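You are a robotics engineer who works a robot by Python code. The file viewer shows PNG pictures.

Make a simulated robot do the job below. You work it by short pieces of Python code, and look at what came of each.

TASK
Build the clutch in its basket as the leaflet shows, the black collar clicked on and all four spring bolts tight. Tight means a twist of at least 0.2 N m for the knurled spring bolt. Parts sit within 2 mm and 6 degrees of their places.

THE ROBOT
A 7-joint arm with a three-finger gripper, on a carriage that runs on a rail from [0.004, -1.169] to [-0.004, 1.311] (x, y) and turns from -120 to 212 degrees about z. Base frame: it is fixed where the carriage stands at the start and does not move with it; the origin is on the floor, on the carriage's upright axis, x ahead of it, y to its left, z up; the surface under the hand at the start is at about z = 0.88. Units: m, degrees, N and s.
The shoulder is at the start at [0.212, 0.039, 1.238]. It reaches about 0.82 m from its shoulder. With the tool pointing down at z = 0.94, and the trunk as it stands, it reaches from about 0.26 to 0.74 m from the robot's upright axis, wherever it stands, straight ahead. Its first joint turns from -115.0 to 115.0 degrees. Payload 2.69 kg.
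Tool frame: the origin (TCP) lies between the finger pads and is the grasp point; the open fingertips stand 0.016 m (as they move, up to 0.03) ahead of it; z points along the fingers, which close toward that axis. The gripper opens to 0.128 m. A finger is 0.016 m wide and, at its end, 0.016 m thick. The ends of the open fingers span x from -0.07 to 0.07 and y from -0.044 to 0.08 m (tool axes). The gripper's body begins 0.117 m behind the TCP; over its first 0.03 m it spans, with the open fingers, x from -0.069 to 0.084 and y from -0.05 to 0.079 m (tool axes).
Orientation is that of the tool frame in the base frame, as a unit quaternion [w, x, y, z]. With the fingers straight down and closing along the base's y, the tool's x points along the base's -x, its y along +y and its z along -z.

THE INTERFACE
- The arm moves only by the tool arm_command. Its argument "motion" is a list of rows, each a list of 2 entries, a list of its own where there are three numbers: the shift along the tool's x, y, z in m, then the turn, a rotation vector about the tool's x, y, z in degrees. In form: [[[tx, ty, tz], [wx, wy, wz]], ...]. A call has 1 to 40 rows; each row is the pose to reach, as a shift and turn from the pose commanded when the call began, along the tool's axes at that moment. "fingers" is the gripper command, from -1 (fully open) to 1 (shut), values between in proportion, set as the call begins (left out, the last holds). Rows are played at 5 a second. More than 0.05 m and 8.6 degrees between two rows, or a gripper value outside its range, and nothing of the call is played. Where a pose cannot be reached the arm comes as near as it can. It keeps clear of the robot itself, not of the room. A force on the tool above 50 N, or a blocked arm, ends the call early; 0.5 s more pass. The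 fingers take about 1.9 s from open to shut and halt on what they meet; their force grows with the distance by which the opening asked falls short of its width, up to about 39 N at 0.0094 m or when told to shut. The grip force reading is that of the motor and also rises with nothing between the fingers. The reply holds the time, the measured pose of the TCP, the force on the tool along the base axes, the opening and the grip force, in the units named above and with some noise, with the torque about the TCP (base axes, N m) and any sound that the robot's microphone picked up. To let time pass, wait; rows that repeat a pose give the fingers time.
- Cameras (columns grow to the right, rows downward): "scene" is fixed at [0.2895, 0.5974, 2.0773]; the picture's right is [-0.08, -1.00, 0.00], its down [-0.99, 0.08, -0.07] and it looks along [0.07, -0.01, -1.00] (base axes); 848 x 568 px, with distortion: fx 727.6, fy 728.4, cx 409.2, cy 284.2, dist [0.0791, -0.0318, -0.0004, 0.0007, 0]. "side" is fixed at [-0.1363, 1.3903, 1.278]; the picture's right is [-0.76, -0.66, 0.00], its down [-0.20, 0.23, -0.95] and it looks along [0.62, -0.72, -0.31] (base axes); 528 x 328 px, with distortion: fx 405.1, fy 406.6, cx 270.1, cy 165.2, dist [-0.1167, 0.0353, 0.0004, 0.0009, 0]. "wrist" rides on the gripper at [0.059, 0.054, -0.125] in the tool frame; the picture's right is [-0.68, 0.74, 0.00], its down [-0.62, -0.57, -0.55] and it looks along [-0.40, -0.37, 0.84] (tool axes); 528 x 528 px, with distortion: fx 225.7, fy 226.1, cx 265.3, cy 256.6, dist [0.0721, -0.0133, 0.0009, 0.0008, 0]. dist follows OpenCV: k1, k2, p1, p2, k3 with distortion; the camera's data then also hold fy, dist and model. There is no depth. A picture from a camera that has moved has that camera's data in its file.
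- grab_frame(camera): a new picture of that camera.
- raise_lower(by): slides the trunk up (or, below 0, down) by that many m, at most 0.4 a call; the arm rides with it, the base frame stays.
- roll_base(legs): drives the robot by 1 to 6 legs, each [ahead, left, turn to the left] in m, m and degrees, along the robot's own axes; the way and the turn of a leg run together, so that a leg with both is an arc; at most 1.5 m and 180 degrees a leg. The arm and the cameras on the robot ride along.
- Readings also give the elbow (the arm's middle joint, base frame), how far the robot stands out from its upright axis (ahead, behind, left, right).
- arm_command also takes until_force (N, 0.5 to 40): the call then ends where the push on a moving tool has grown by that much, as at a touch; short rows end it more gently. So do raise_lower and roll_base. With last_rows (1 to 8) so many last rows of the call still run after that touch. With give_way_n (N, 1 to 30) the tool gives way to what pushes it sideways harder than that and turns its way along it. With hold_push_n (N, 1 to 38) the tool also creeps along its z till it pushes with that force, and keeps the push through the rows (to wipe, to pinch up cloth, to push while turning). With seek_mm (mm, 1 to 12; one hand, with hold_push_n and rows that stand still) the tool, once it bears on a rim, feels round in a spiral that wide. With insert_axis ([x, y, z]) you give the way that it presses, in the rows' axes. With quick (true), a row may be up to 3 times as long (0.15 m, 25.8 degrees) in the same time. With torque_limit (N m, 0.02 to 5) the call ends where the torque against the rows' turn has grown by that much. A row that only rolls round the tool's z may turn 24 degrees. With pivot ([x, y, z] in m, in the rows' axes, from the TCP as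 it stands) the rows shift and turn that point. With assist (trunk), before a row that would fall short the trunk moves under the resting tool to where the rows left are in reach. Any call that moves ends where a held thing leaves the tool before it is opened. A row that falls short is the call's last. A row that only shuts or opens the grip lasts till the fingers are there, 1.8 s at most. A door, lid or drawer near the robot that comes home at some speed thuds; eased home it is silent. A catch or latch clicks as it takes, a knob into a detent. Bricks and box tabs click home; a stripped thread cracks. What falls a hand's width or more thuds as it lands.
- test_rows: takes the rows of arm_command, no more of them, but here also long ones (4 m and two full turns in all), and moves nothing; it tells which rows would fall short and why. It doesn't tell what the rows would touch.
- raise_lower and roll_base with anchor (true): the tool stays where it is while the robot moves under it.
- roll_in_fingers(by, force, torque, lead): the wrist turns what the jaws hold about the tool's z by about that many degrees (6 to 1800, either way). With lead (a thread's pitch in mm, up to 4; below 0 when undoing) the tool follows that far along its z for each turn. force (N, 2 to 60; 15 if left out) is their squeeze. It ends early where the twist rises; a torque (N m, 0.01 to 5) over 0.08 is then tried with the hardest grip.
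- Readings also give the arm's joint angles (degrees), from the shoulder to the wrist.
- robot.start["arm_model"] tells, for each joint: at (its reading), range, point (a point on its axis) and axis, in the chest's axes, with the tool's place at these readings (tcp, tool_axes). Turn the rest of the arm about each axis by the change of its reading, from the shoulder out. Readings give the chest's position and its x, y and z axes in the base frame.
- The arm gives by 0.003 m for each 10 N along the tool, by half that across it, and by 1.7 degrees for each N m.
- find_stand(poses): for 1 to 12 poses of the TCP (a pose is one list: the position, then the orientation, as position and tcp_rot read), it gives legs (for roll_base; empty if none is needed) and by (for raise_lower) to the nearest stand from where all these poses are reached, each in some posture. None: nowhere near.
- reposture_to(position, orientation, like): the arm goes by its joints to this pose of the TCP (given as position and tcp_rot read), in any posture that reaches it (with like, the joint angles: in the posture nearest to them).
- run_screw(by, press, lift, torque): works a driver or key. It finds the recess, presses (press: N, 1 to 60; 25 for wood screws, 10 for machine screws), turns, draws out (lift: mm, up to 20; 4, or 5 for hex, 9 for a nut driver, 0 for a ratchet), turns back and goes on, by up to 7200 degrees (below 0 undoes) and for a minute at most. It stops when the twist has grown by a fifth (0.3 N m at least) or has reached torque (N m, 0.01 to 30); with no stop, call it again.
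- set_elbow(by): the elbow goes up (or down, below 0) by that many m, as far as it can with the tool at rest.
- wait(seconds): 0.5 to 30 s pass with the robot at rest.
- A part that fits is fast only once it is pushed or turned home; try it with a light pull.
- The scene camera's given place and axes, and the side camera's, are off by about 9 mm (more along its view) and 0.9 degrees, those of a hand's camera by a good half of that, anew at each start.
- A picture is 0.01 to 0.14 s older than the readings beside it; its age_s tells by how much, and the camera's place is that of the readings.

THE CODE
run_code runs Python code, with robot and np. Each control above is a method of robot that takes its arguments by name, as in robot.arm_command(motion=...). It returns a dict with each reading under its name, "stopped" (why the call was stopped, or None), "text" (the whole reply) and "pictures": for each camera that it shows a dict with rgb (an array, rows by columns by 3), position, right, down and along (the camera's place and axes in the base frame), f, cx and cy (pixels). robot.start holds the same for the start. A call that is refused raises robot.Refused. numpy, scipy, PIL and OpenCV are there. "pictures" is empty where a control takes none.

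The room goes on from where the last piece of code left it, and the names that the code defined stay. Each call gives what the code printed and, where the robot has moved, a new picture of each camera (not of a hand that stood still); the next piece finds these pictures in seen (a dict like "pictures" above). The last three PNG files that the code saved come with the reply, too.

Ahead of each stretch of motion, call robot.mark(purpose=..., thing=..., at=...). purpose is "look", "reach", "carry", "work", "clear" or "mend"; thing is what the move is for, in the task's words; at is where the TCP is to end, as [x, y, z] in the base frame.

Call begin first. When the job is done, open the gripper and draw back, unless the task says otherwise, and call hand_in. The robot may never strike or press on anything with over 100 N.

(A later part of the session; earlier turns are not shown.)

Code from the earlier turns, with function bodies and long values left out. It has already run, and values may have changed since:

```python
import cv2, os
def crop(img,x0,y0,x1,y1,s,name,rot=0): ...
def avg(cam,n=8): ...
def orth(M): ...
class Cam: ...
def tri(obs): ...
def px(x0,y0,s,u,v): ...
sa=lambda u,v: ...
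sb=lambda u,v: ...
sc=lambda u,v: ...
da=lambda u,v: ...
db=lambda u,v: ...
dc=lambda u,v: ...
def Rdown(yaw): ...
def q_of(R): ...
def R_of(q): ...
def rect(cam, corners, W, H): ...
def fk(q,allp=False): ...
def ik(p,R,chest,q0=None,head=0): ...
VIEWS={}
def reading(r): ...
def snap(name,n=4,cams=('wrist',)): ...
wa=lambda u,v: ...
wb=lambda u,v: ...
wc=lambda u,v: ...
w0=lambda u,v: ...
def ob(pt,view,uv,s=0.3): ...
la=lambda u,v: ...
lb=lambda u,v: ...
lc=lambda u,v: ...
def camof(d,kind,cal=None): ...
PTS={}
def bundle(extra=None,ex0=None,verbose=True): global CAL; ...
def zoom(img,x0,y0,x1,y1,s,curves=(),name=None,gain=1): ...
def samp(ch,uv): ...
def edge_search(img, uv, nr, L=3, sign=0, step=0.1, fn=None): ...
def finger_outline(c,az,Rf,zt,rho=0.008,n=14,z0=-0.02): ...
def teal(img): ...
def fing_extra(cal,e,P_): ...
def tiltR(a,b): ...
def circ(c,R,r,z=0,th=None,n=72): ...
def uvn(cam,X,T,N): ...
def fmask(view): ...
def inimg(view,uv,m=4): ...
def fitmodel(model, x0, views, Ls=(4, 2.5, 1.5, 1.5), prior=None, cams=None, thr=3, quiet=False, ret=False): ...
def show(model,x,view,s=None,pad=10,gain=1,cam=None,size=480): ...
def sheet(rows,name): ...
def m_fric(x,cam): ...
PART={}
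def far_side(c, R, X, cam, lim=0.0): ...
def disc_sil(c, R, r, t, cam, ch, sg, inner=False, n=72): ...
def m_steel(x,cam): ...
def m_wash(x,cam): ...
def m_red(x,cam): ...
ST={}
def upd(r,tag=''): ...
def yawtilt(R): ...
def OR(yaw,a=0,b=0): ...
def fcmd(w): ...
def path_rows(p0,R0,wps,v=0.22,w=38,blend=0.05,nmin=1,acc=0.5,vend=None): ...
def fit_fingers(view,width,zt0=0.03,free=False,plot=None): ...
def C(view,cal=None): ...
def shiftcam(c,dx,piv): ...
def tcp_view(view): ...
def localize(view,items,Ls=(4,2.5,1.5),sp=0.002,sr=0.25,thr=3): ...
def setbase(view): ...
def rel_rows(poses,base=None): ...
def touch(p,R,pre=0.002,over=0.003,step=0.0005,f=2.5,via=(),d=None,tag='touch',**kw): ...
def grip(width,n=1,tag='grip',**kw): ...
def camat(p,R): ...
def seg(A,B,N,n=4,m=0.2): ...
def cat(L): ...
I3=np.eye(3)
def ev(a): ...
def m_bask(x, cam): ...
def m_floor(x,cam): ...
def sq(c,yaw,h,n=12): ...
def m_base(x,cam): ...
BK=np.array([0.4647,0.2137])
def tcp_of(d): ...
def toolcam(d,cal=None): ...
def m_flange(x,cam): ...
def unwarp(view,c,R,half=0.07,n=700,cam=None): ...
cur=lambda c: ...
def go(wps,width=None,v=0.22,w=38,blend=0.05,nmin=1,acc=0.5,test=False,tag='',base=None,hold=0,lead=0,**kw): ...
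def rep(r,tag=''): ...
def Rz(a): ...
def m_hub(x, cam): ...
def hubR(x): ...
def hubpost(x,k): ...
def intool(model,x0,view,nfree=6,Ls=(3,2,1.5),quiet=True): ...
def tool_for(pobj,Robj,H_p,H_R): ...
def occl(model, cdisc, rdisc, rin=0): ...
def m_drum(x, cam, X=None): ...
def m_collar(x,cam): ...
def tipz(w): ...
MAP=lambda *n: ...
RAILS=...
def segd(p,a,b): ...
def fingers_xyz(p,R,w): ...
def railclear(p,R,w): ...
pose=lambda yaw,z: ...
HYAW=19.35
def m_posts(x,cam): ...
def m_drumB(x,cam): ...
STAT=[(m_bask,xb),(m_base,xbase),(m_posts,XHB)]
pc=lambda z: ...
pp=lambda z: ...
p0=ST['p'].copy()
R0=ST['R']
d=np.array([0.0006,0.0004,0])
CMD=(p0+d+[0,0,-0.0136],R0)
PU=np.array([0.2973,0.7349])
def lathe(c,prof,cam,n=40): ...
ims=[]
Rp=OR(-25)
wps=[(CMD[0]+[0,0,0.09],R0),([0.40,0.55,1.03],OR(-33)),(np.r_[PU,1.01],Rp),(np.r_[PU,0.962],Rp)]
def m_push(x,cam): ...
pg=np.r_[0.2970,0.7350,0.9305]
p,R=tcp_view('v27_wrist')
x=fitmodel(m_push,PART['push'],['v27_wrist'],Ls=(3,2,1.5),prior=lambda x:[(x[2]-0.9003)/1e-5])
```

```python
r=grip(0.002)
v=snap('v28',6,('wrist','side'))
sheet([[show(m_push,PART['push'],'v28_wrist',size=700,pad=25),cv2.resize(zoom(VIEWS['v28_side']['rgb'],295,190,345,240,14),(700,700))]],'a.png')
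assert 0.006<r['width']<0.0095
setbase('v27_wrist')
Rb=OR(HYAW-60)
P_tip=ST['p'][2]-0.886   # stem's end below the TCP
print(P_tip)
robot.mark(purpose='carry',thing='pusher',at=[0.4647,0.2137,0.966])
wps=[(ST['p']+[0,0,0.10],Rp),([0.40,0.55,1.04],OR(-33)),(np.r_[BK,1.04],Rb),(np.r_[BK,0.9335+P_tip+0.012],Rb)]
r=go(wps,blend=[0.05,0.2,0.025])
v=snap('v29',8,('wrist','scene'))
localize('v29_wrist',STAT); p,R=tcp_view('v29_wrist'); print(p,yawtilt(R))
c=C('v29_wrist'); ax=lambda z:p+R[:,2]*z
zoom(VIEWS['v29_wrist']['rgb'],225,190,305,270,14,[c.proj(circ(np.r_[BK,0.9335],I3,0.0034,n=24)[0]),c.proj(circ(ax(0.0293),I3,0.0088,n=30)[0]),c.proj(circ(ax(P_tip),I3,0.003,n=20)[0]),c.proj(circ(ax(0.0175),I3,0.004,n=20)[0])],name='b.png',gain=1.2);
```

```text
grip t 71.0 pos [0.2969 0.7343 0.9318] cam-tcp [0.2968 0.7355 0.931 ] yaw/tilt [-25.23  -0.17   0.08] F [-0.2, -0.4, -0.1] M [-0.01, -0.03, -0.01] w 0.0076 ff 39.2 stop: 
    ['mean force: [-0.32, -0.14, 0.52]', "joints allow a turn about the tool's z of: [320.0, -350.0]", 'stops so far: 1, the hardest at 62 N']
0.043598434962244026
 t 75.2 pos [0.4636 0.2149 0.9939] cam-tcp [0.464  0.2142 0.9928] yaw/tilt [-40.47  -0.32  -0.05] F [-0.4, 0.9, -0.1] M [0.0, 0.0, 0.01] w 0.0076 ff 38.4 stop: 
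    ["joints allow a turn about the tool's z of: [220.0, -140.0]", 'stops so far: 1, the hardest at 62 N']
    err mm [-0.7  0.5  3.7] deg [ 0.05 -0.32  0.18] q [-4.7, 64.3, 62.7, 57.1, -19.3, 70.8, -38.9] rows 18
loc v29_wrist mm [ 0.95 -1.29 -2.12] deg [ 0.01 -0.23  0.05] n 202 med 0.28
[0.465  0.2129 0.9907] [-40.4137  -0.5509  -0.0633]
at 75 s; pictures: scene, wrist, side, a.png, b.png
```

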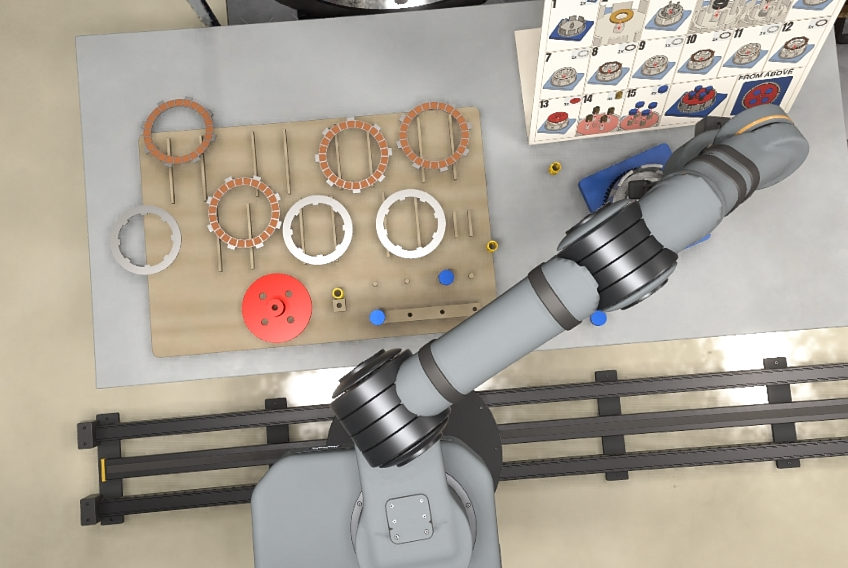

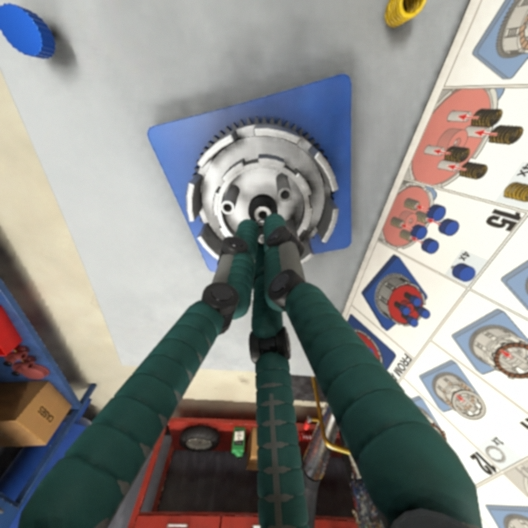

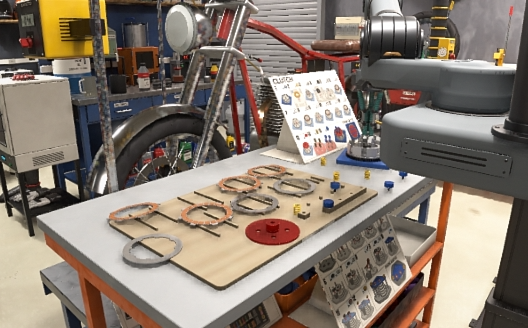

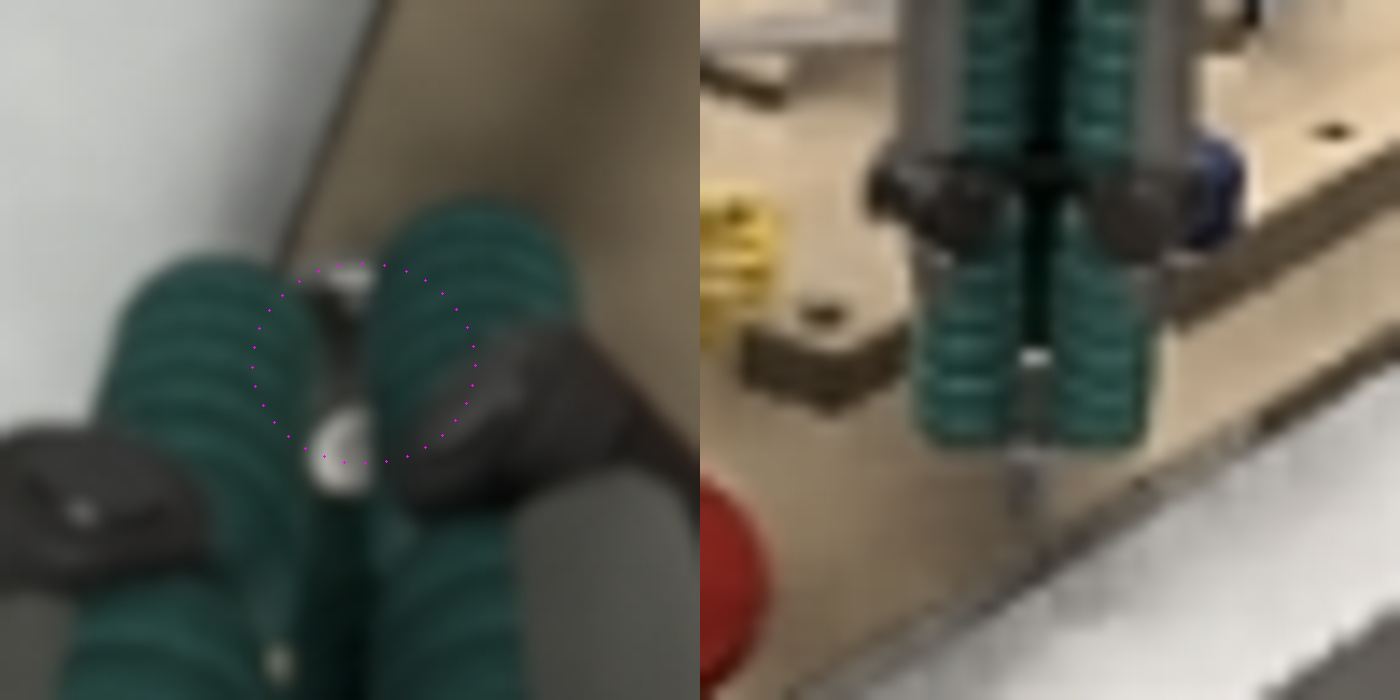

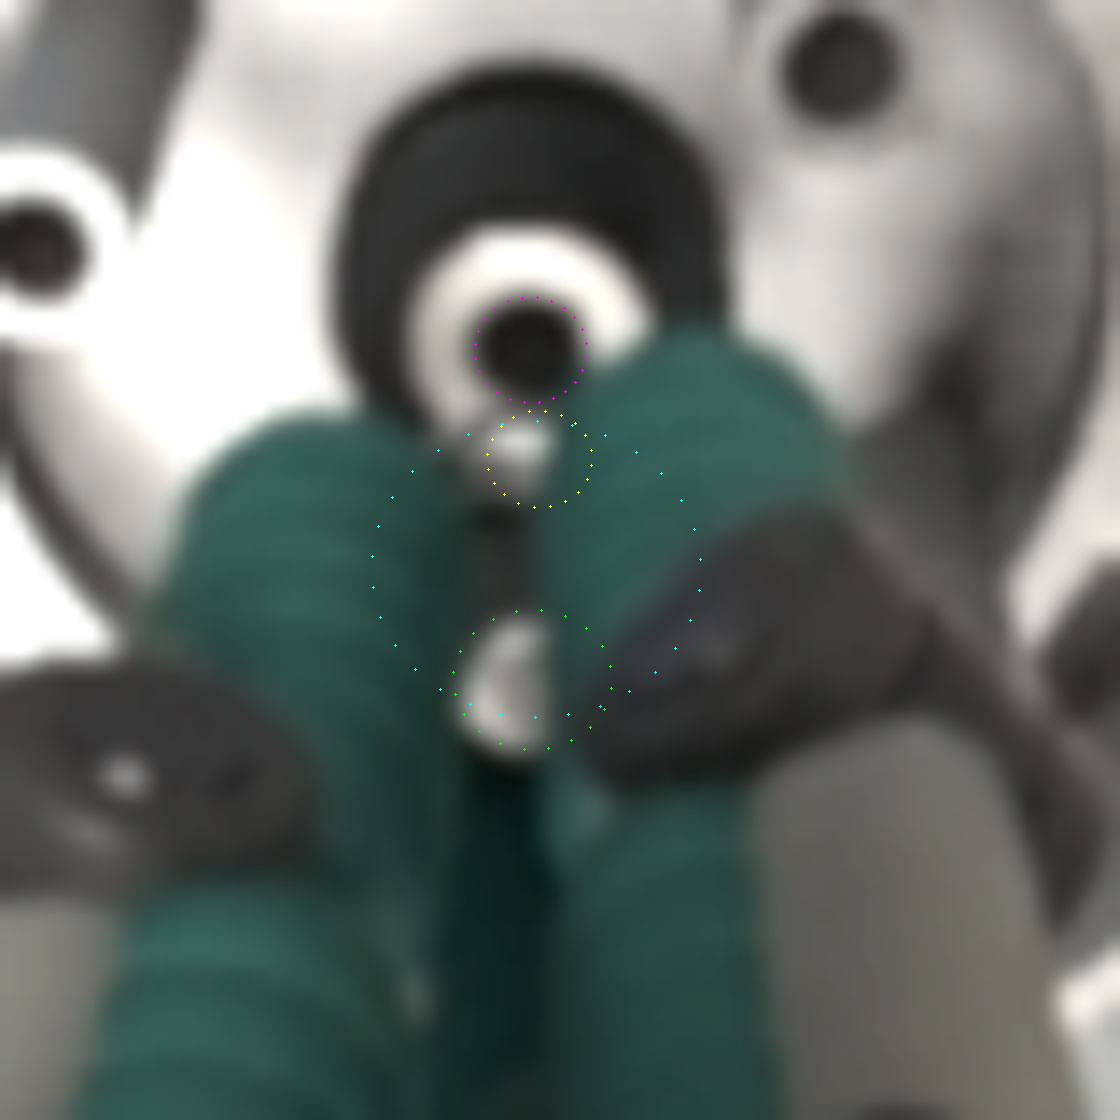

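```python
setbase('v29_wrist'); Rb=OR(HYAW-60,-0.2,0)
pz=lambda z:(np.r_[0.4646,0.2139,z]-Rb[:,2]*P_tip,Rb)
zs=np.r_[0.945,0.941,0.9375,0.9355,np.arange(0.9345,0.9315,-0.0007),0.930,0.927,0.9245,np.arange(0.9235,0.9195,-0.0007)]
r=robot.arm_command(motion=rel_rows([pz(z) for z in zs]),until_force=3); upd(r); rep(r); print(r['stopped'],len(zs))
v=snap('v30',8,('wrist',))
localize('v30_wrist',STAT); p,R=tcp_view('v30_wrist'); print(p,yawtilt(R),'stem end',p+R[:,2]*P_tip)
c=C('v30_wrist')
zoom(VIEWS['v30_wrist']['rgb'],225,190,305,270,14,[c.proj(circ(np.r_[BK,0.9335],I3,0.007,n=24)[0])],name='b.png',gain=1.2);
```

```text
t 79.3 pos [0.4634 0.215  0.9685] cam-tcp [0.4631 0.2158 0.9675] yaw/tilt [-40.91  -0.27  -0.02] F [0.4, 0.8, 0.0] M [0.02, 0.02, 0.0] w 0.0076 ff 39.1 stop: stopped in row 18: the force on the tool changed by as much 
    ["joints allow a turn about the tool's z of: [220.0, -140.0]", 'stops so far: 1, the hardest at 62 N']
stopped in row 18: the force on the tool changed by as much as was asked; the commanded pose now lies on the row's line, as far along as the tool got 18
loc v30_wrist mm [ 1.58 -1.4  -2.5 ] deg [ 0.05 -0.33  0.03] n 194 med 0.33
[0.4647 0.2144 0.965 ] [-40.8791  -0.6011  -0.0635] stem end [0.4651 0.2145 0.9214]
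at 79 s; pictures: scene, wrist, side, b.png
```

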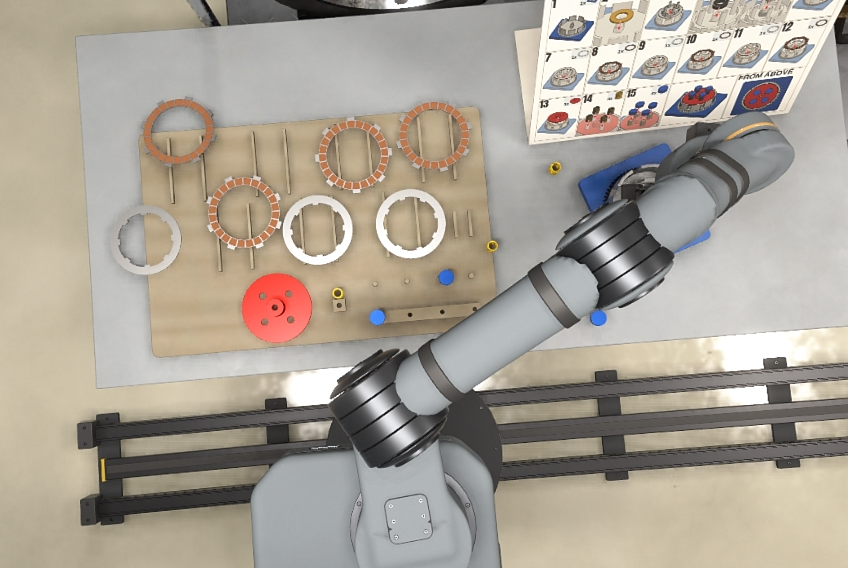

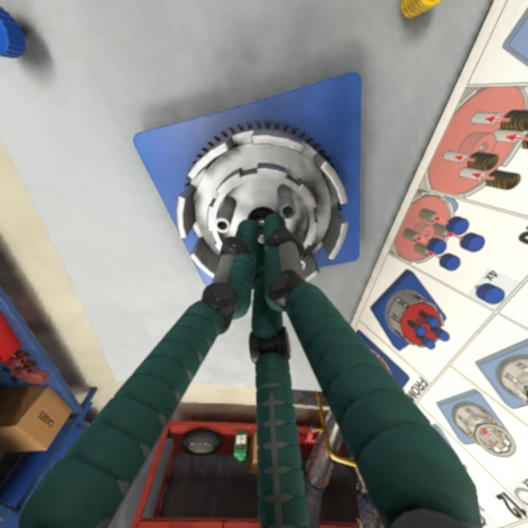

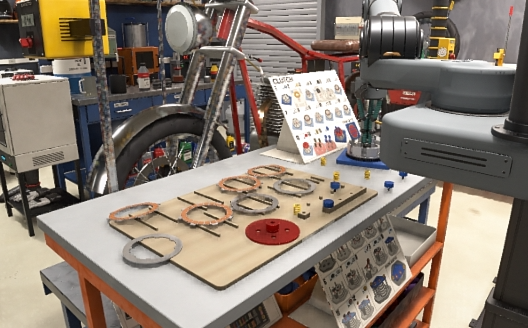

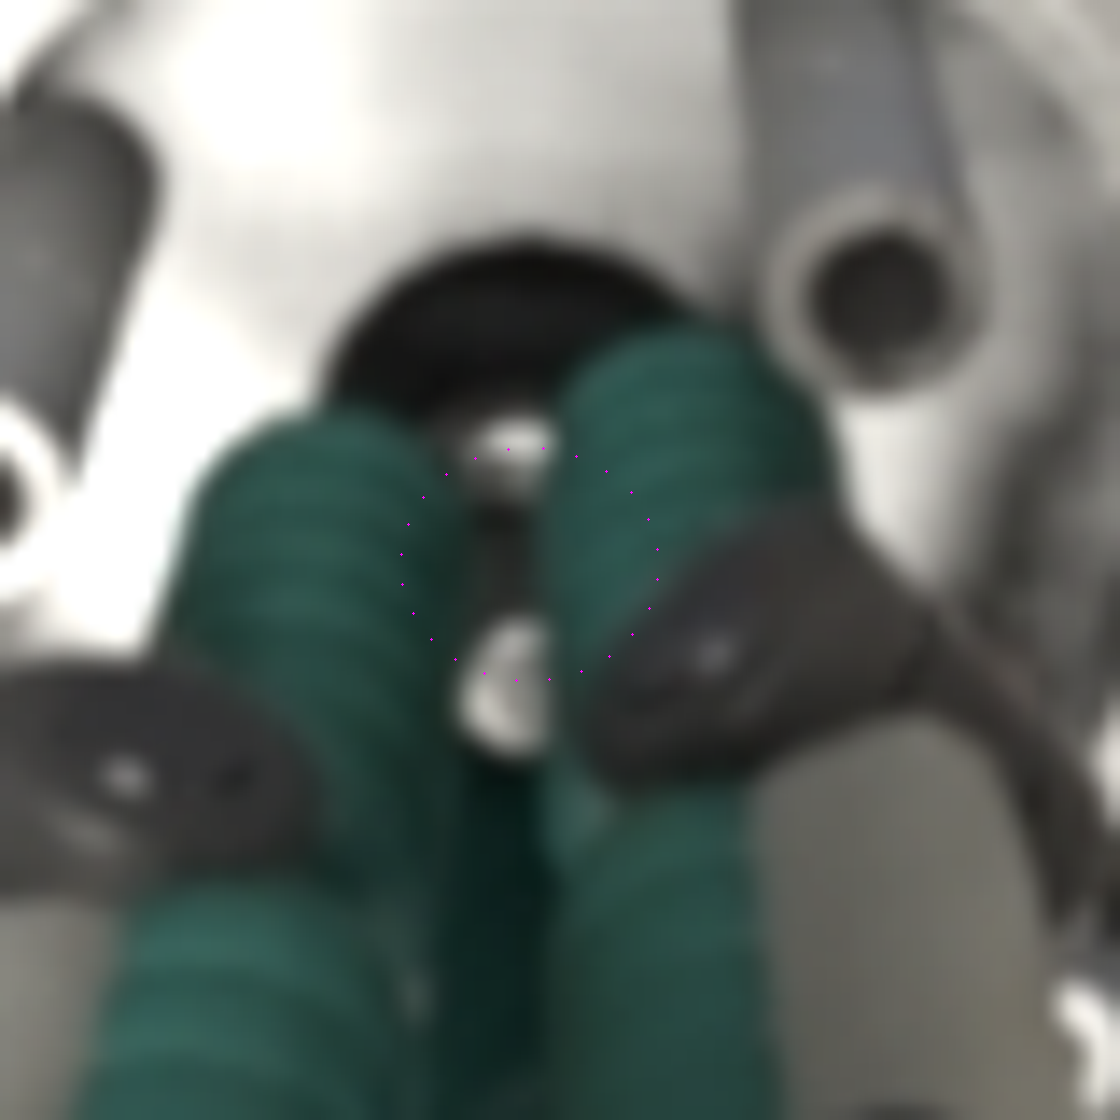

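```python
def m_F(x,cam):
    # centre(3), tilt(2), tab phase, pad r_out, pad r_in, tab r, tab half width, pad half angle
    R=tiltR(x[3],x[4])@Rz(x[5]); c=x[:3]; th=np.concatenate([np.radians(15*k)+np.radians([-3.5,0,3.5]) for k in range(24)])
    E=[]; Tb=[]
    for k in range(24):
        for s in(-1,1):
            a=np.radians(15*k)+s*x[10]; E.append(seg(c+R@(x[7]*ev(a)),c+R@(x[6]*ev(a)),R@(s*ev(a+np.pi/2)),n=2,m=0.3))
    for k in range(8):
        u=R@ev(k*np.pi/4); t=R@ev(k*np.pi/4+np.pi/2); Tb.append(seg(c+u*x[8]-t*x[9],c+u*x[8]+t*x[9],u,n=3,m=0.25))
        for s in(-1,1): Tb.append(seg(c+u*0.0575+s*t*x[9],c+u*x[8]+s*t*x[9],s*t,n=1,m=0.5))
    return [circ(c,R,x[6],th=th)+('rg',-1),circ(c,R,x[7],th=th)+('rg',1),cat(E)+('rg',-1),cat(Tb)+('rgb',0)]
def m_S(x,cam):
    # centre(3), tilt(2), tooth phase, r_out, r_in, tooth r, tooth half width
    R=tiltR(x[3],x[4])@Rz(x[5]); c=x[:3]; th=np.concatenate([np.radians(45*k+22.5)+np.radians([-11,-5.5,0,5.5,11]) for k in range(8)]); Tb=[]
    for k in range(8):
        u=R@ev(k*np.pi/4); t=R@ev(k*np.pi/4+np.pi/2); Tb.append(seg(c+u*x[8]-t*x[9],c+u*x[8]+t*x[9],u,n=3,m=0.25))
        for s in(-1,1): Tb.append(seg(c+u*x[8]+s*t*x[9],c+u*(x[7]-0.0003)+s*t*x[9],s*t,n=2,m=0.35))
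    return [circ(c,R,x[6])+('rgb',0),circ(c,R,x[7],th=th)+('rgb',0),cat(Tb)+('rgb',0)]
def phase(view,x,r_,n=8,ch='b'):
    R=tiltR(x[3],x[4]); th=np.linspace(0,2*np.pi,720,endpoint=False); uv=C(view).proj(circ(x[:3],R,r_,th=th)[0]); f=VIEWS[view]['rgb'].astype(float); g=samp(f[...,2]-0.7*f[...,0],uv)
    return np.angle((g*np.exp(1j*n*th)).sum())/n
FV={'F1':['v0_scene','v1_wrist','v15_wrist','v17_wrist'],'F2':['v0_scene','v1_wrist','v17_wrist','v2_wrist'],'F3':['v0_scene','v1_wrist','v2_wrist','v3_wrist','v4_wrist'],'F4':['v0_scene','v1_wrist','v2_wrist','v3_wrist']}
RING={}
for n in('F3','F2','F4','F1'):
    x=PART[n]; ph_=phase('v0_scene',x,0.0595); x0=np.r_[x[:5],ph_,0.056,0.0452,0.0625,0.0065,np.radians(6.5)] if n=='F3' else np.r_[x[:5],ph_,RING['F3'][6:]]
    RING[n]=fitmodel(m_F,x0,FV[n],Ls=(1.5,1.2,1.2),quiet=True,prior=None if n=='F3' else (lambda x:(x[6:]-RING['F3'][6:])/1e-5)); print(n,RING[n][:3],np.degrees(RING[n][3:6]),np.degrees(ph_),RING[n][6:])
SV={'S1':['v0_scene','v15_wrist','v16_wrist','v17_wrist'],'S2':['v0_scene','v1_wrist','v2_wrist','v3_wrist','v26_wrist'],'S3':['v0_scene','v1_wrist','v2_wrist','v3_wrist']}
for n in('S2','S3','S1'):
    x=PART[n]; ph_=phase('v0_scene',x,0.0425); x0=np.r_[x[:5],ph_,0.0565,0.0442,0.041,0.005] if n=='S2' else np.r_[x[:5],ph_,RING['S2'][6:]]
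    RING[n]=fitmodel(m_S,x0,SV[n],Ls=(1.5,1.2,1.2),quiet=True,prior=None if n=='S2' else (lambda x:(x[6:]-RING['S2'][6:])/1e-3)); print(n,RING[n][:3],np.degrees(RING[n][3:6]),np.degrees(ph_),RING[n][6:])
sheet([[show(m_F,RING[n],'v0_scene',size=400) for n in('F1','F2','F3','F4')],[show(m_S,RING[n],'v0_scene',size=400) for n in('S1','S2','S3')]],'a.png')
sheet([[show(m_F,RING['F3'],'v2_wrist',size=750),show(m_S,RING['S1'],'v15_wrist',size=750)]],'b.png')
```

```text
F3 [0.5913 0.676  0.8964] [-0.2436 -0.066   0.3359] 0.2726615512420283 [0.0559 0.0453 0.0624 0.006  0.1016]
F2 [0.5115 0.8595 0.8956] [-0.1337  0.2209 20.819 ] 20.63308786890665 [0.056  0.0453 0.0625 0.006  0.1016]
F4 [0.614  0.5424 0.8931] [ 4.7494  0.2156 10.6662] 10.12137476209366 [0.0562 0.0453 0.0625 0.006  0.1016]
F1 [0.6539 0.9573 0.8902] [  9.9349   1.1468 -16.4549] -16.033012454632978 [0.0563 0.0451 0.0624 0.006  0.1016]
S2 [0.4741 0.7433 0.895 ] [-0.0838 -0.0874  0.3488] 0.23497944450329256 [0.0567 0.0439 0.0405 0.0047]
S3 [0.4719 0.5923 0.8949] [ 0.0312  0.0948 13.8861] 13.941400606678506 [0.0567 0.0439 0.0406 0.0047]
S1 [0.4809 1.0217 0.8873] [0.0158 0.4214 0.2113] 0.8425094711044009 [0.0565 0.0442 0.0409 0.0046]
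at 79 s; pictures: a.png, b.png
```

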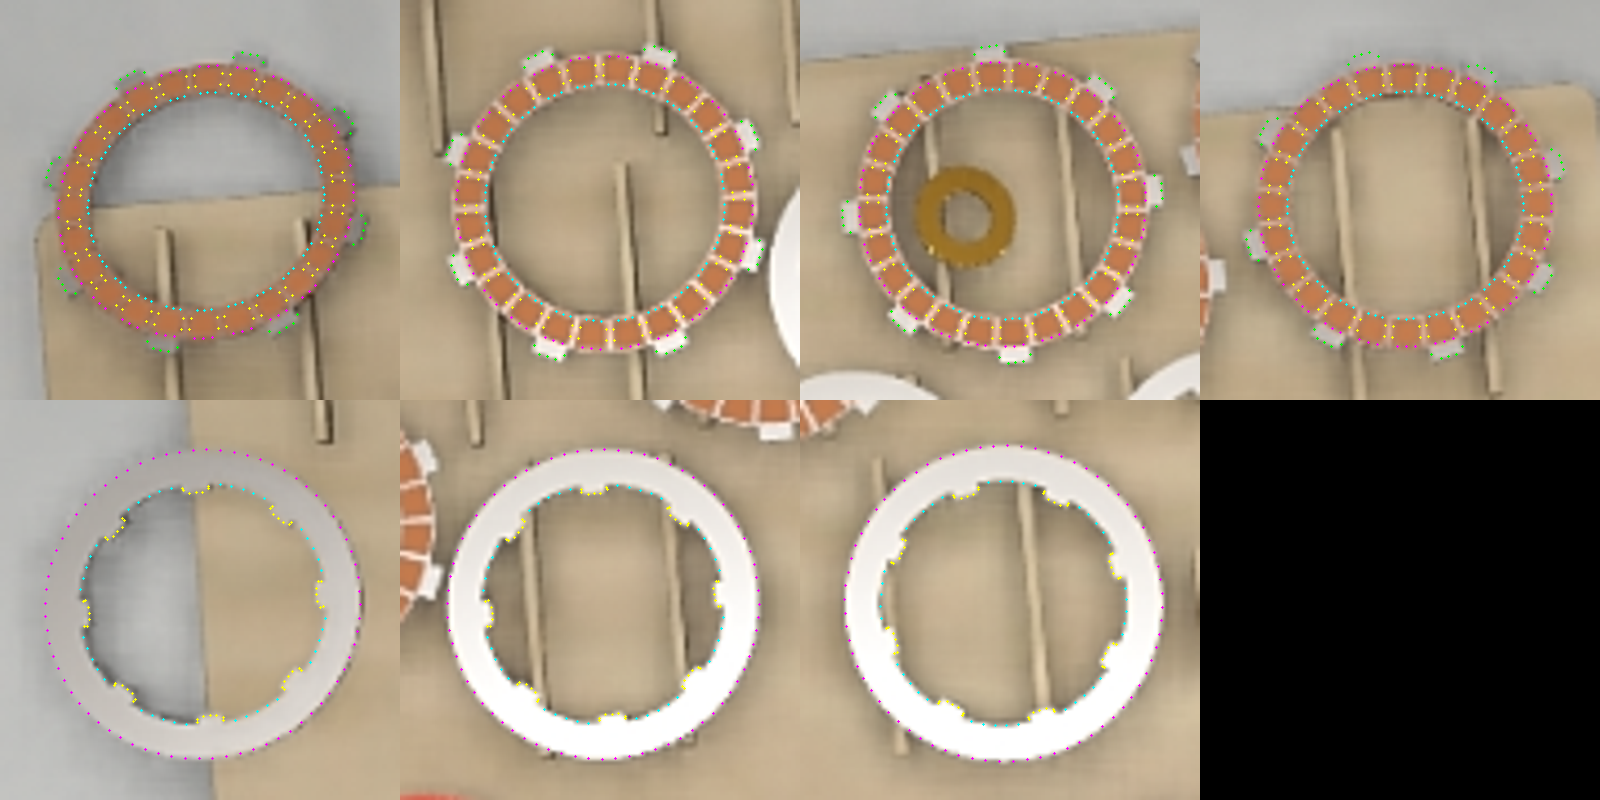

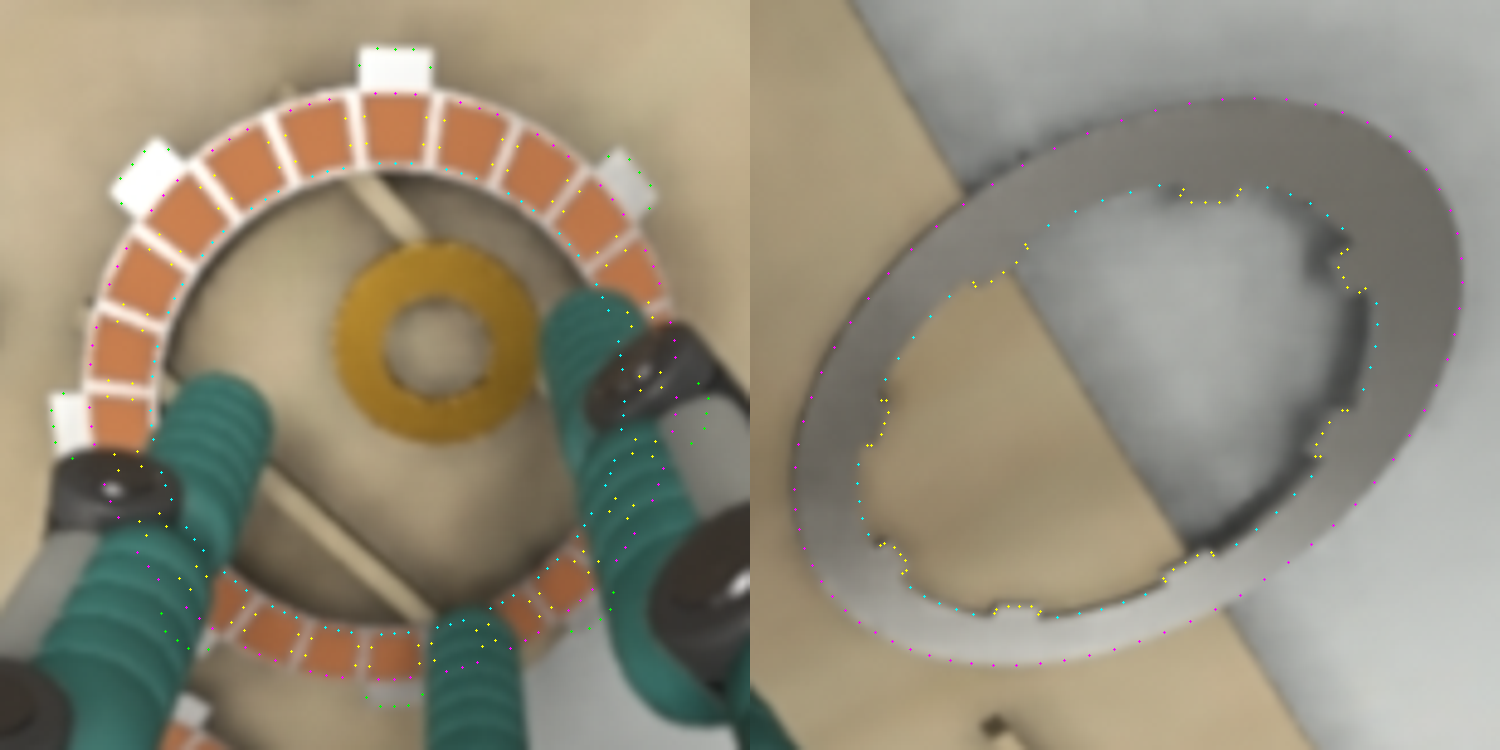

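```python
RIM=0.0567; TAB=0.0624
def ringR(x): return tiltR(x[3],x[4])@Rz(x[5])
def grasp_pose(n,yaw,dz=-0.001,x=None):
    # returns TCP pose, grip width; dz: fingertips relative to the plate's underside
    x=RING[n] if x is None else x; th=0.003 if n[0]=='F' else 0.002; Rt=tiltR(x[3],x[4]); R=Rt@Rdown(yaw); off=np.zeros(3); w=2*RIM
    if n[0]=='F':
        az=np.array([90,-30,210])+yaw; dd=(az-np.degrees(x[5])+22.5)%45-22.5; k=np.argmin(abs(dd))
        off=Rt@ev(np.radians(az[k]))*(TAB-RIM)*2/3; w=2*(TAB+2*RIM)/3
    return x[:3]+off+Rt[:,2]*(-th+dz+tipz(w)),R,w
SMALL={k:(PTS[k][:2],0.013 if k[0]=='b' else 0.009) for k in('b1','b2','b3','b4','s1','s2','s3','s4')}; SMALL['red']=(PART['red'][:2],0.0565); SMALL['blk']=(PTS['blk'][:2],0.014)
def clear(n,yaw,left,x=None):
    p,R,w=grasp_pose(n,yaw,x=x); out=[]
    for ww in(w,w+0.008):
        for f in fingers_xyz(p,R,ww):
            f=f[:2]; out.append((min(segd(f,*a) for a in RAILS)-0.0025-0.008,'rail'))
            out+=[(np.linalg.norm(f-RING[m][:2])-(TAB if m[0]=='F' else RIM)-0.008,m) for m in left if m!=n]
            out+=[(np.linalg.norm(f-c_)-r_-0.008,m) for m,(c_,r_) in SMALL.items()]
    return min(out)
ORDER=['F3','S2','F2','S3','F4','S1','F1']
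for i,n in enumerate(ORDER):
    ys=[(np.degrees(RING[n][5])%15)+15*k for k in range(-4,4)] if n[0]=='F' else range(-60,60,10)
    print(n,[(round(y,1),round(clear(n,y,ORDER[i:])[0]*1000),clear(n,y,ORDER[i:])[1]) for y in ys])
```

```text
F3 [(np.float64(-59.7), -7, 'F4'), (np.float64(-44.7), -2, 'F4'), (np.float64(-29.7), 3, 'F4'), (np.float64(-14.7), -1, 'rail'), (np.float64(0.3), -7, 'rail'), (np.float64(15.3), 0, 'rail'), (np.float64(30.3), 19, 'rail'), (np.float64(45.3), -1, 'rail')]
S2 [(-60, -3, 'rail'), (-50, -3, 'rail'), (-40, -6, 'F2'), (-30, -14, 'F2'), (-20, -17, 'F2'), (-10, -16, 'F2'), (0, -10, 'F2'), (10, -2, 'rail'), (20, 8, 'rail'), (30, 15, 'rail'), (40, 5, 'rail'), (50, -4, 'rail')]
F2 [(np.float64(-54.2), 4, 'rail'), (np.float64(-39.2), -6, 'rail'), (np.float64(-24.2), -8, 'rail'), (np.float64(-9.2), 6, 'rail'), (np.float64(5.8), -4, 'rail'), (np.float64(20.8), 4, 'rail'), (np.float64(35.8), -5, 'rail'), (np.float64(50.8), -9, 'rail')]
S3 [(-60, -7, 'rail'), (-50, -9, 'rail'), (-40, -1, 'rail'), (-30, 5, 'rail'), (-20, 2, 'rail'), (-10, 4, 'rail'), (0, 0, 'rail'), (10, -7, 'rail'), (20, -3, 'rail'), (30, 3, 'rail'), (40, -3, 'rail'), (50, -10, 'rail')]
F4 [(np.float64(-49.3), -6, 'rail'), (np.float64(-34.3), 5, 'rail'), (np.float64(-19.3), 4, 'rail'), (np.float64(-4.3), -8, 'rail'), (np.float64(10.7), 1, 'rail'), (np.float64(25.7), 19, 'rail'), (np.float64(40.7), 17, 'rail'), (np.float64(55.7), 5, 'rail')]
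S1 [(-60, 38, 'rail'), (-50, 35, 'rail'), (-40, 24, 'rail'), (-30, 12, 'rail'), (-20, 0, 'rail'), (-10, -5, 'rail'), (0, 5, 'rail'), (10, 16, 'rail'), (20, 27, 'rail'), (30, 39, 'rail'), (40, 42, 'rail'), (50, 39, 'rail')]
F1 [(np.float64(-46.5), -6, 'rail'), (np.float64(-31.5), 6, 'rail'), (np.float64(-16.5), 13, 'rail'), (np.float64(-1.5), -10, 'rail'), (np.float64(13.5), 0, 'rail'), (np.float64(28.5), 7, 'rail'), (np.float64(43.5), 19, 'rail'), (np.float64(58.5), 11, 'rail')]
at 79 s; pictures: none, as the robot has not moved
```

```python
setbase('v30_wrist')
pg,Rg,wg=grasp_pose('F3',30.3,dz=-0.0005); print(pg,wg)
robot.mark(purpose='reach',thing='friction plate',at=pg.tolist())
wps=[(ST['p']+[0,0,0.07],ST['R']),(pg+[-0.02,-0.06,0.10],OR(22)),(pg+[0,0,0.045],Rg)]
r=go(wps,width=0.015,lead=1,blend=[0.03,0.06])
v=snap('v31',8,('wrist','scene'))
RMAP=lambda *n:[((m_F if k[0]=='F' else m_S),RING[k]) for k in n]
localize('v31_wrist',RMAP('F3','F2','F4','S2','S3')); p,R=tcp_view('v31_wrist'); print(p-pg,yawtilt(R))
x=intool(m_F,RING['F3'],'v31_wrist'); print((x-RING['F3'])[:3]*1000,np.degrees(x[3:6]))
zoom(VIEWS['v31_scene']['rgb'],600,155,700,255,8,name='b.png');
```

```text
[0.595  0.676  0.9129] 0.11720000000000001
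 t 83.3 pos [0.5946 0.6769 0.9584] cam-tcp [0.5927 0.6786 0.9554] yaw/tilt [30.2   0.32  0.08] F [-0.5, 0.1, 1.6] M [0.02, 0.03, -0.01] w 0.0144 ff 0.1 stop: 
    ["joints allow a turn about the tool's z of: [230.0, -130.0]", 'stops so far: 1, the hardest at 62 N']
    err mm [-2.3  2.6 -2.6] deg [-0.14  0.56 -0.1 ] q [-51.1, 59.9, 57.3, 79.9, -13.7, 50.3, -51.9] rows 16
loc v31_wrist mm [ 1.99 -1.21  0.48] deg [-0.08 -0.12  0.04] n 708 med 0.18
[-0.0003  0.0014  0.0429] [30.2358  0.1905  0.1549]
[-0.0128 -0.0176 -0.1164] [ 0.025  -0.0126  0.2946]
at 83 s; pictures: scene, wrist, side, b.png
```

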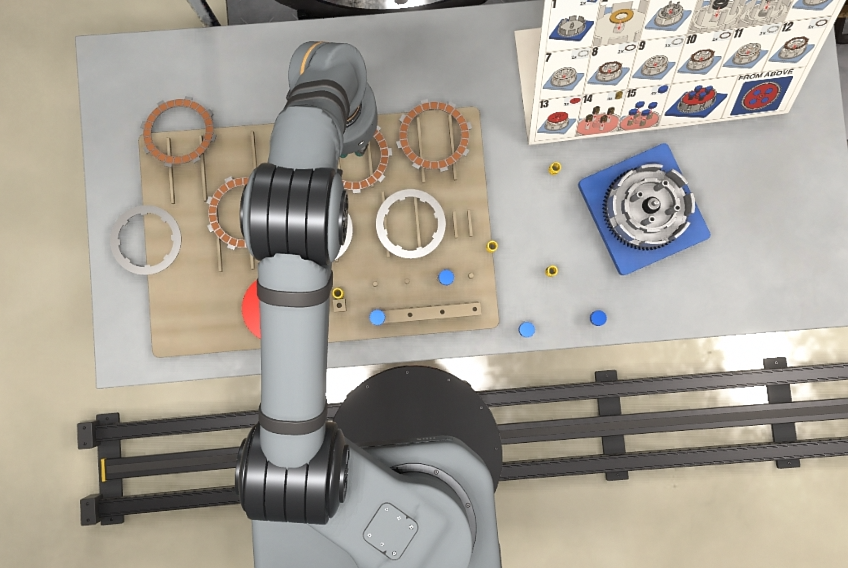

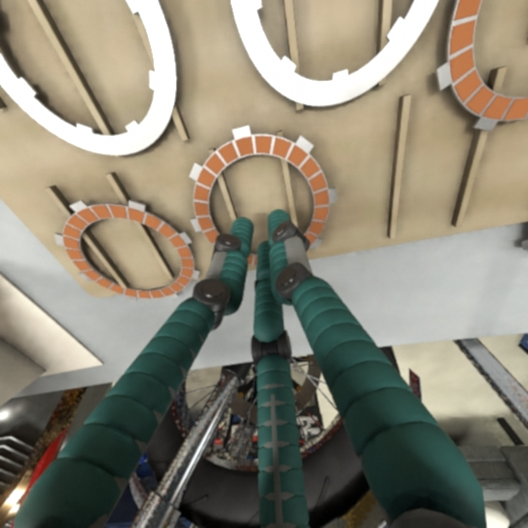

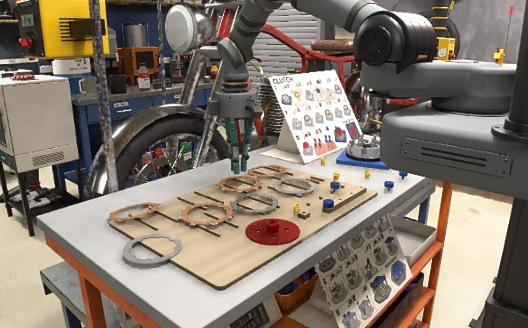

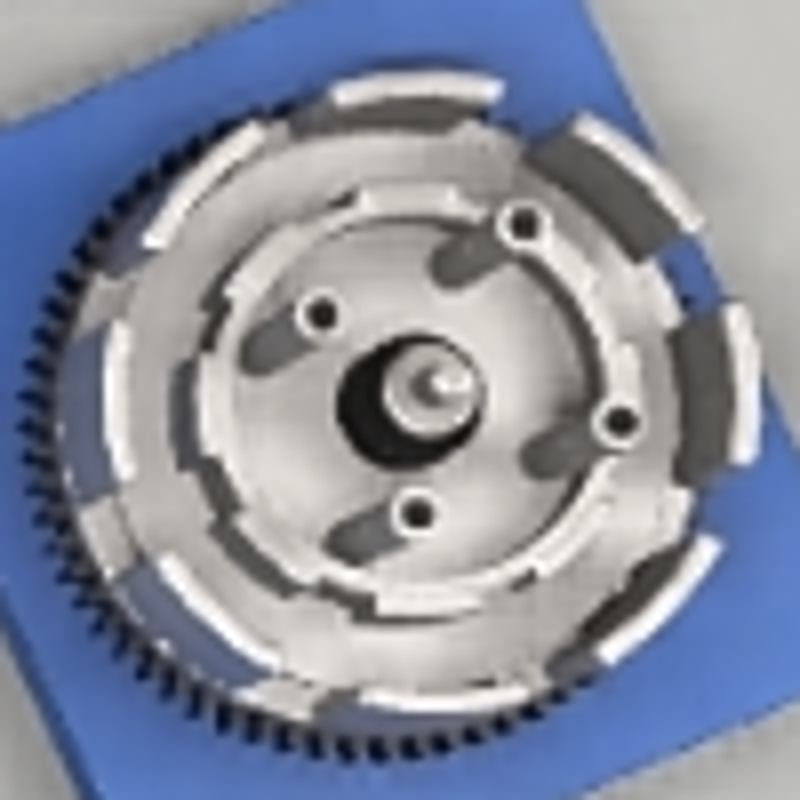

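```python
def descend_open(pg,Rg,wopen,wnow,f=4):
    # slow start while the fingers open, then down to the grasp pose
    n=-Rg[:,2]; h0=(ST['p']-pg)@n; topen=abs(wopen-wnow)/0.067+0.3; N=max(int(np.ceil(topen/0.2)),3)
    hs=np.r_[h0+(min(0.014,h0)-h0)*(np.arange(1,N+1)/N)**1.25,0.0095,0.0055,0.0025,0.0008,0]
    r=robot.arm_command(motion=rel_rows([(pg+n*h,Rg) for h in hs]),fingers=fcmd(wopen),until_force=f); upd(r); rep(r); return r
setbase('v31_wrist')
r=descend_open(pg,Rg,0.124,0.0144)
v=snap('v32',8,('wrist','side'))
localize('v32_wrist',RMAP('F3','F2','F4','S2','S3')); p,R=tcp_view('v32_wrist'); print(p-pg,yawtilt(R))
x=intool(m_F,RING['F3'],'v32_wrist'); print((x-RING['F3'])[:3]*1000,np.degrees(x[3:6]),'in tool',R.T@(x[:3]-p))
fit_fingers('v32_wrist',r['width'],zt0=0.0155)
zoom(VIEWS['v32_wrist']['rgb'],110,110,410,350,4,name='a.png'); zoom(VIEWS['v32_side']['rgb'],200,150,285,205,14,name='b.png');
```

```text
t 86.7 pos [0.593  0.6737 0.9145] cam-tcp [0.5929 0.6755 0.9134] yaw/tilt [30.39  0.   -0.19] F [-0.3, -0.5, 0.7] M [0.03, 0.0, 0.01] w 0.1236 ff 0.0 stop: 
    ["joints allow a turn about the tool's z of: [230.0, -130.0]", 'stops so far: 1, the hardest at 62 N']
loc v32_wrist mm [ 1.18 -0.57 -0.39] deg [ 0.06 -0.17 -0.03] n 622 med 0.2
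[-0.0009 -0.001   0.0001] [30.3596 -0.1673 -0.2509]
[-0.0962  0.0241  0.147 ] [-0.1581 -0.0402  0.2738] in tool [0.0021 0.0023 0.0165]
fingers: tip z 0.0153 width 0.1236 off [ 0. -0.] med 0.29947067722624976
at 87 s; pictures: scene, wrist, side, a.png, b.png
```

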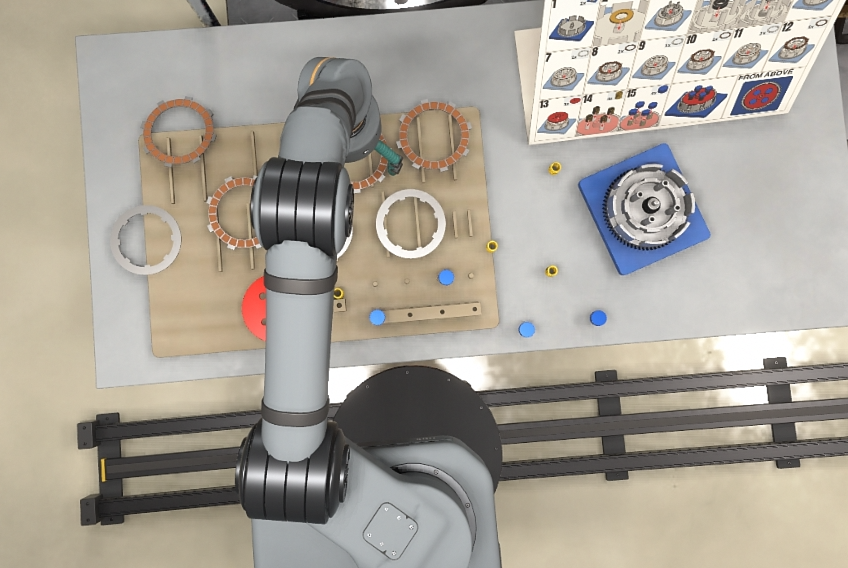

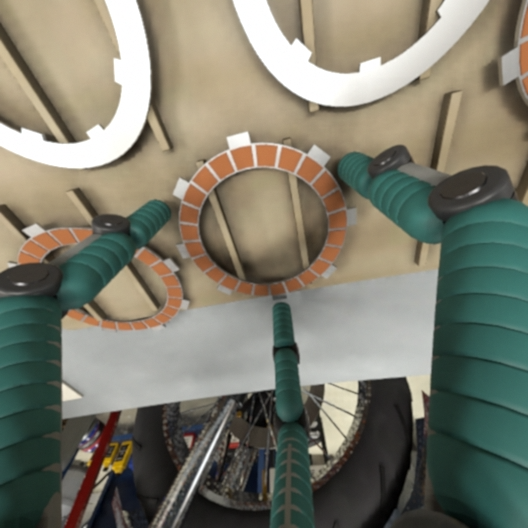

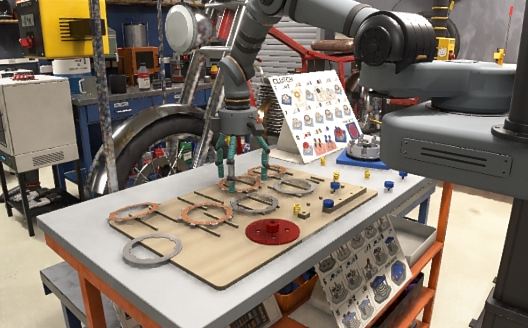

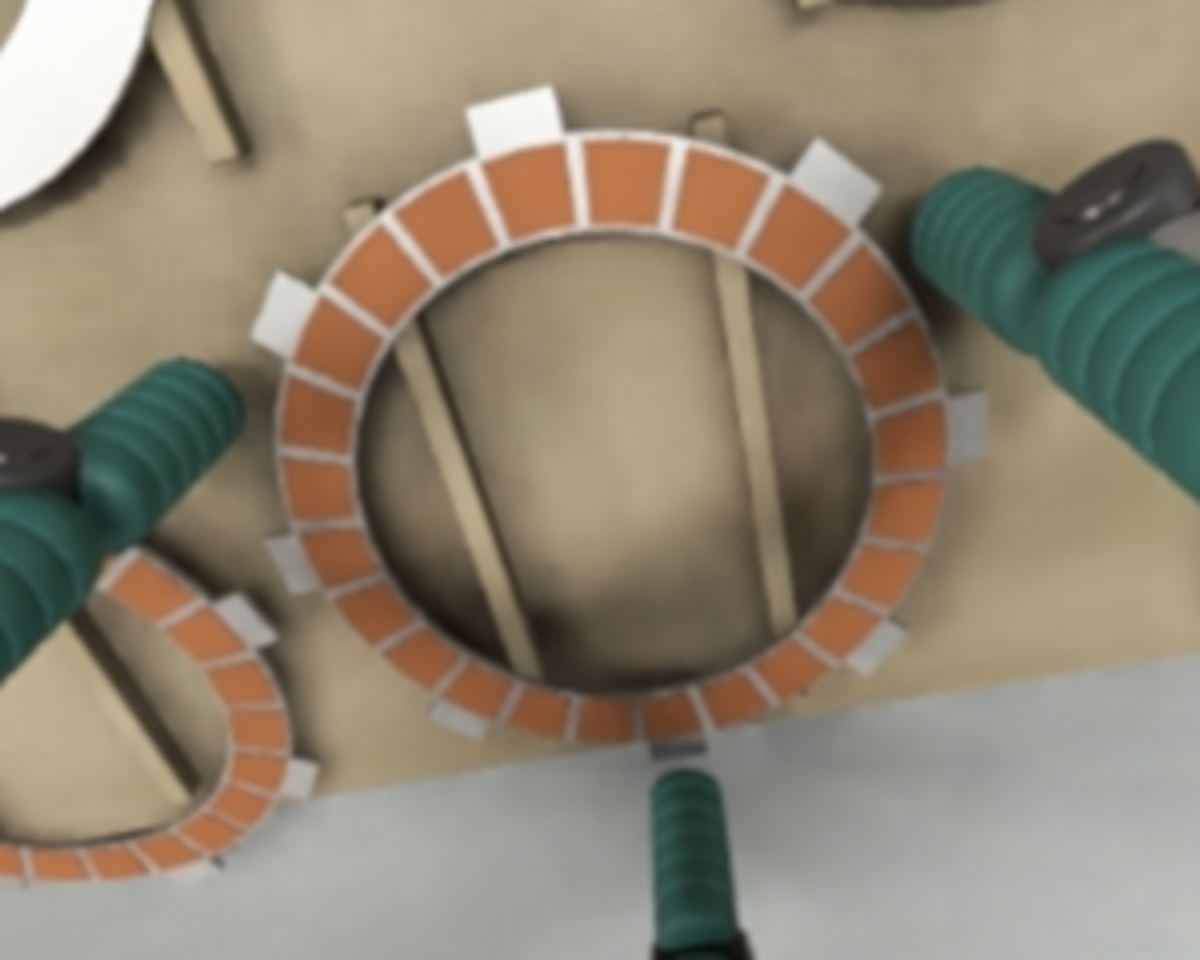

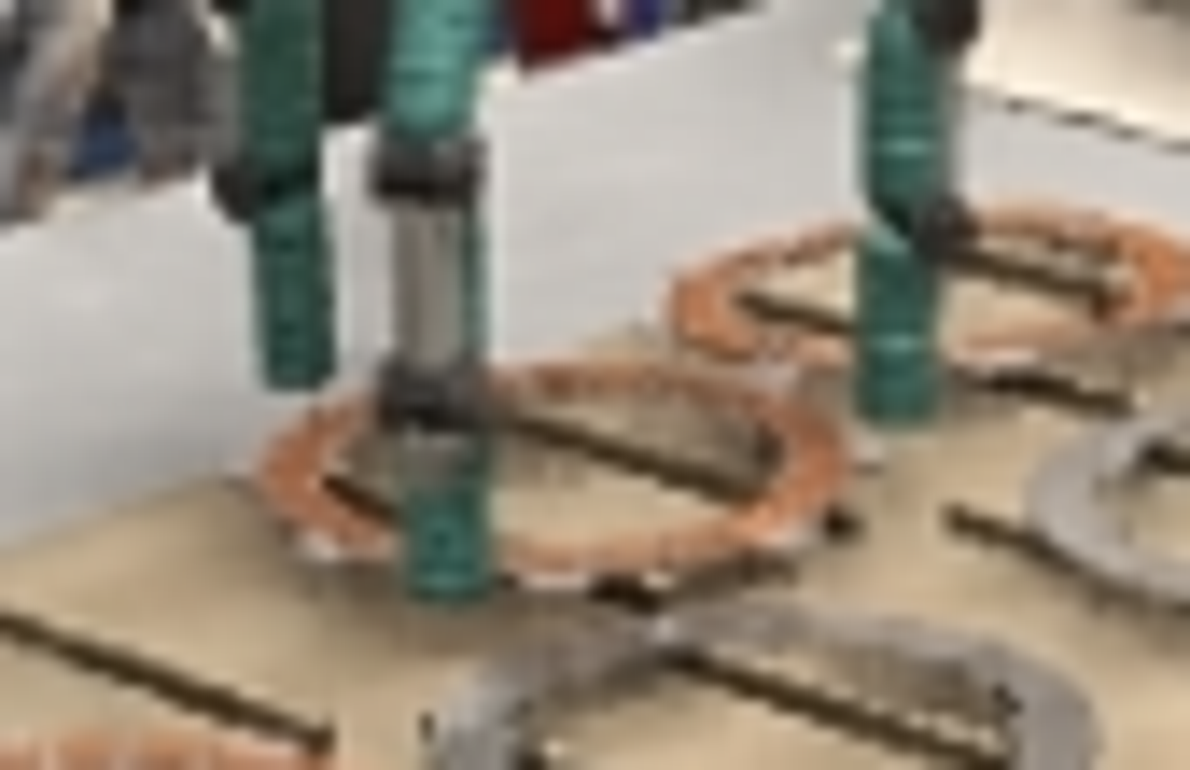

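```python
setbase('v32_wrist')
r=robot.arm_command(motion=rel_rows([(pg+[0,0,-0.0005],Rg)]),until_force=5); upd(r)
r=grip(0.112)
v=snap('v33',8,('wrist','side'))
localize('v33_wrist',RMAP('F2','F4','S2','S3')); p,R=tcp_view('v33_wrist'); print(p-pg,yawtilt(R))
x=intool(m_F,RING['F3'],'v33_wrist'); print((x-RING['F3'])[:3]*1000,np.degrees(x[3:6]),'in tool',R.T@(x[:3]-p),'tipz',tipz(r['width']))
fit_fingers('v33_wrist',r['width'],zt0=0.018)
zoom(VIEWS['v33_wrist']['rgb'],110,110,410,350,4,name='a.png'); zoom(VIEWS['v33_side']['rgb'],200,150,285,205,14,name='b.png');
```

```text
grip t 87.9 pos [0.5922 0.6763 0.9142] cam-tcp [0.5942 0.6759 0.9129] yaw/tilt [30.3  -0.07 -0.28] F [0.5, 0.0, 0.0] M [0.01, -0.04, -0.03] w 0.1166 ff 16.9 stop: 
    ['mean force: [-0.11, 0.25, 0.2]', "joints allow a turn about the tool's z of: [230.0, -130.0]", 'stops so far: 1, the hardest at 62 N']
loc v33_wrist mm [ 0.99  0.06 -0.49] deg [-0.04 -0.12  0.07] n 337 med 0.2
[ 0.0002  0.     -0.0005] [30.3708 -0.1813 -0.2386]
[0.0397 0.0517 0.1218] [-0.2493 -0.0779  0.2531] in tool [0.0034 0.002  0.0159] tipz 0.02021102082706784
fingers: tip z 0.0178 width 0.1162 off [0. 0.] med 0.30125577597228687
at 88 s; pictures: scene, wrist, side, a.png, b.png
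```

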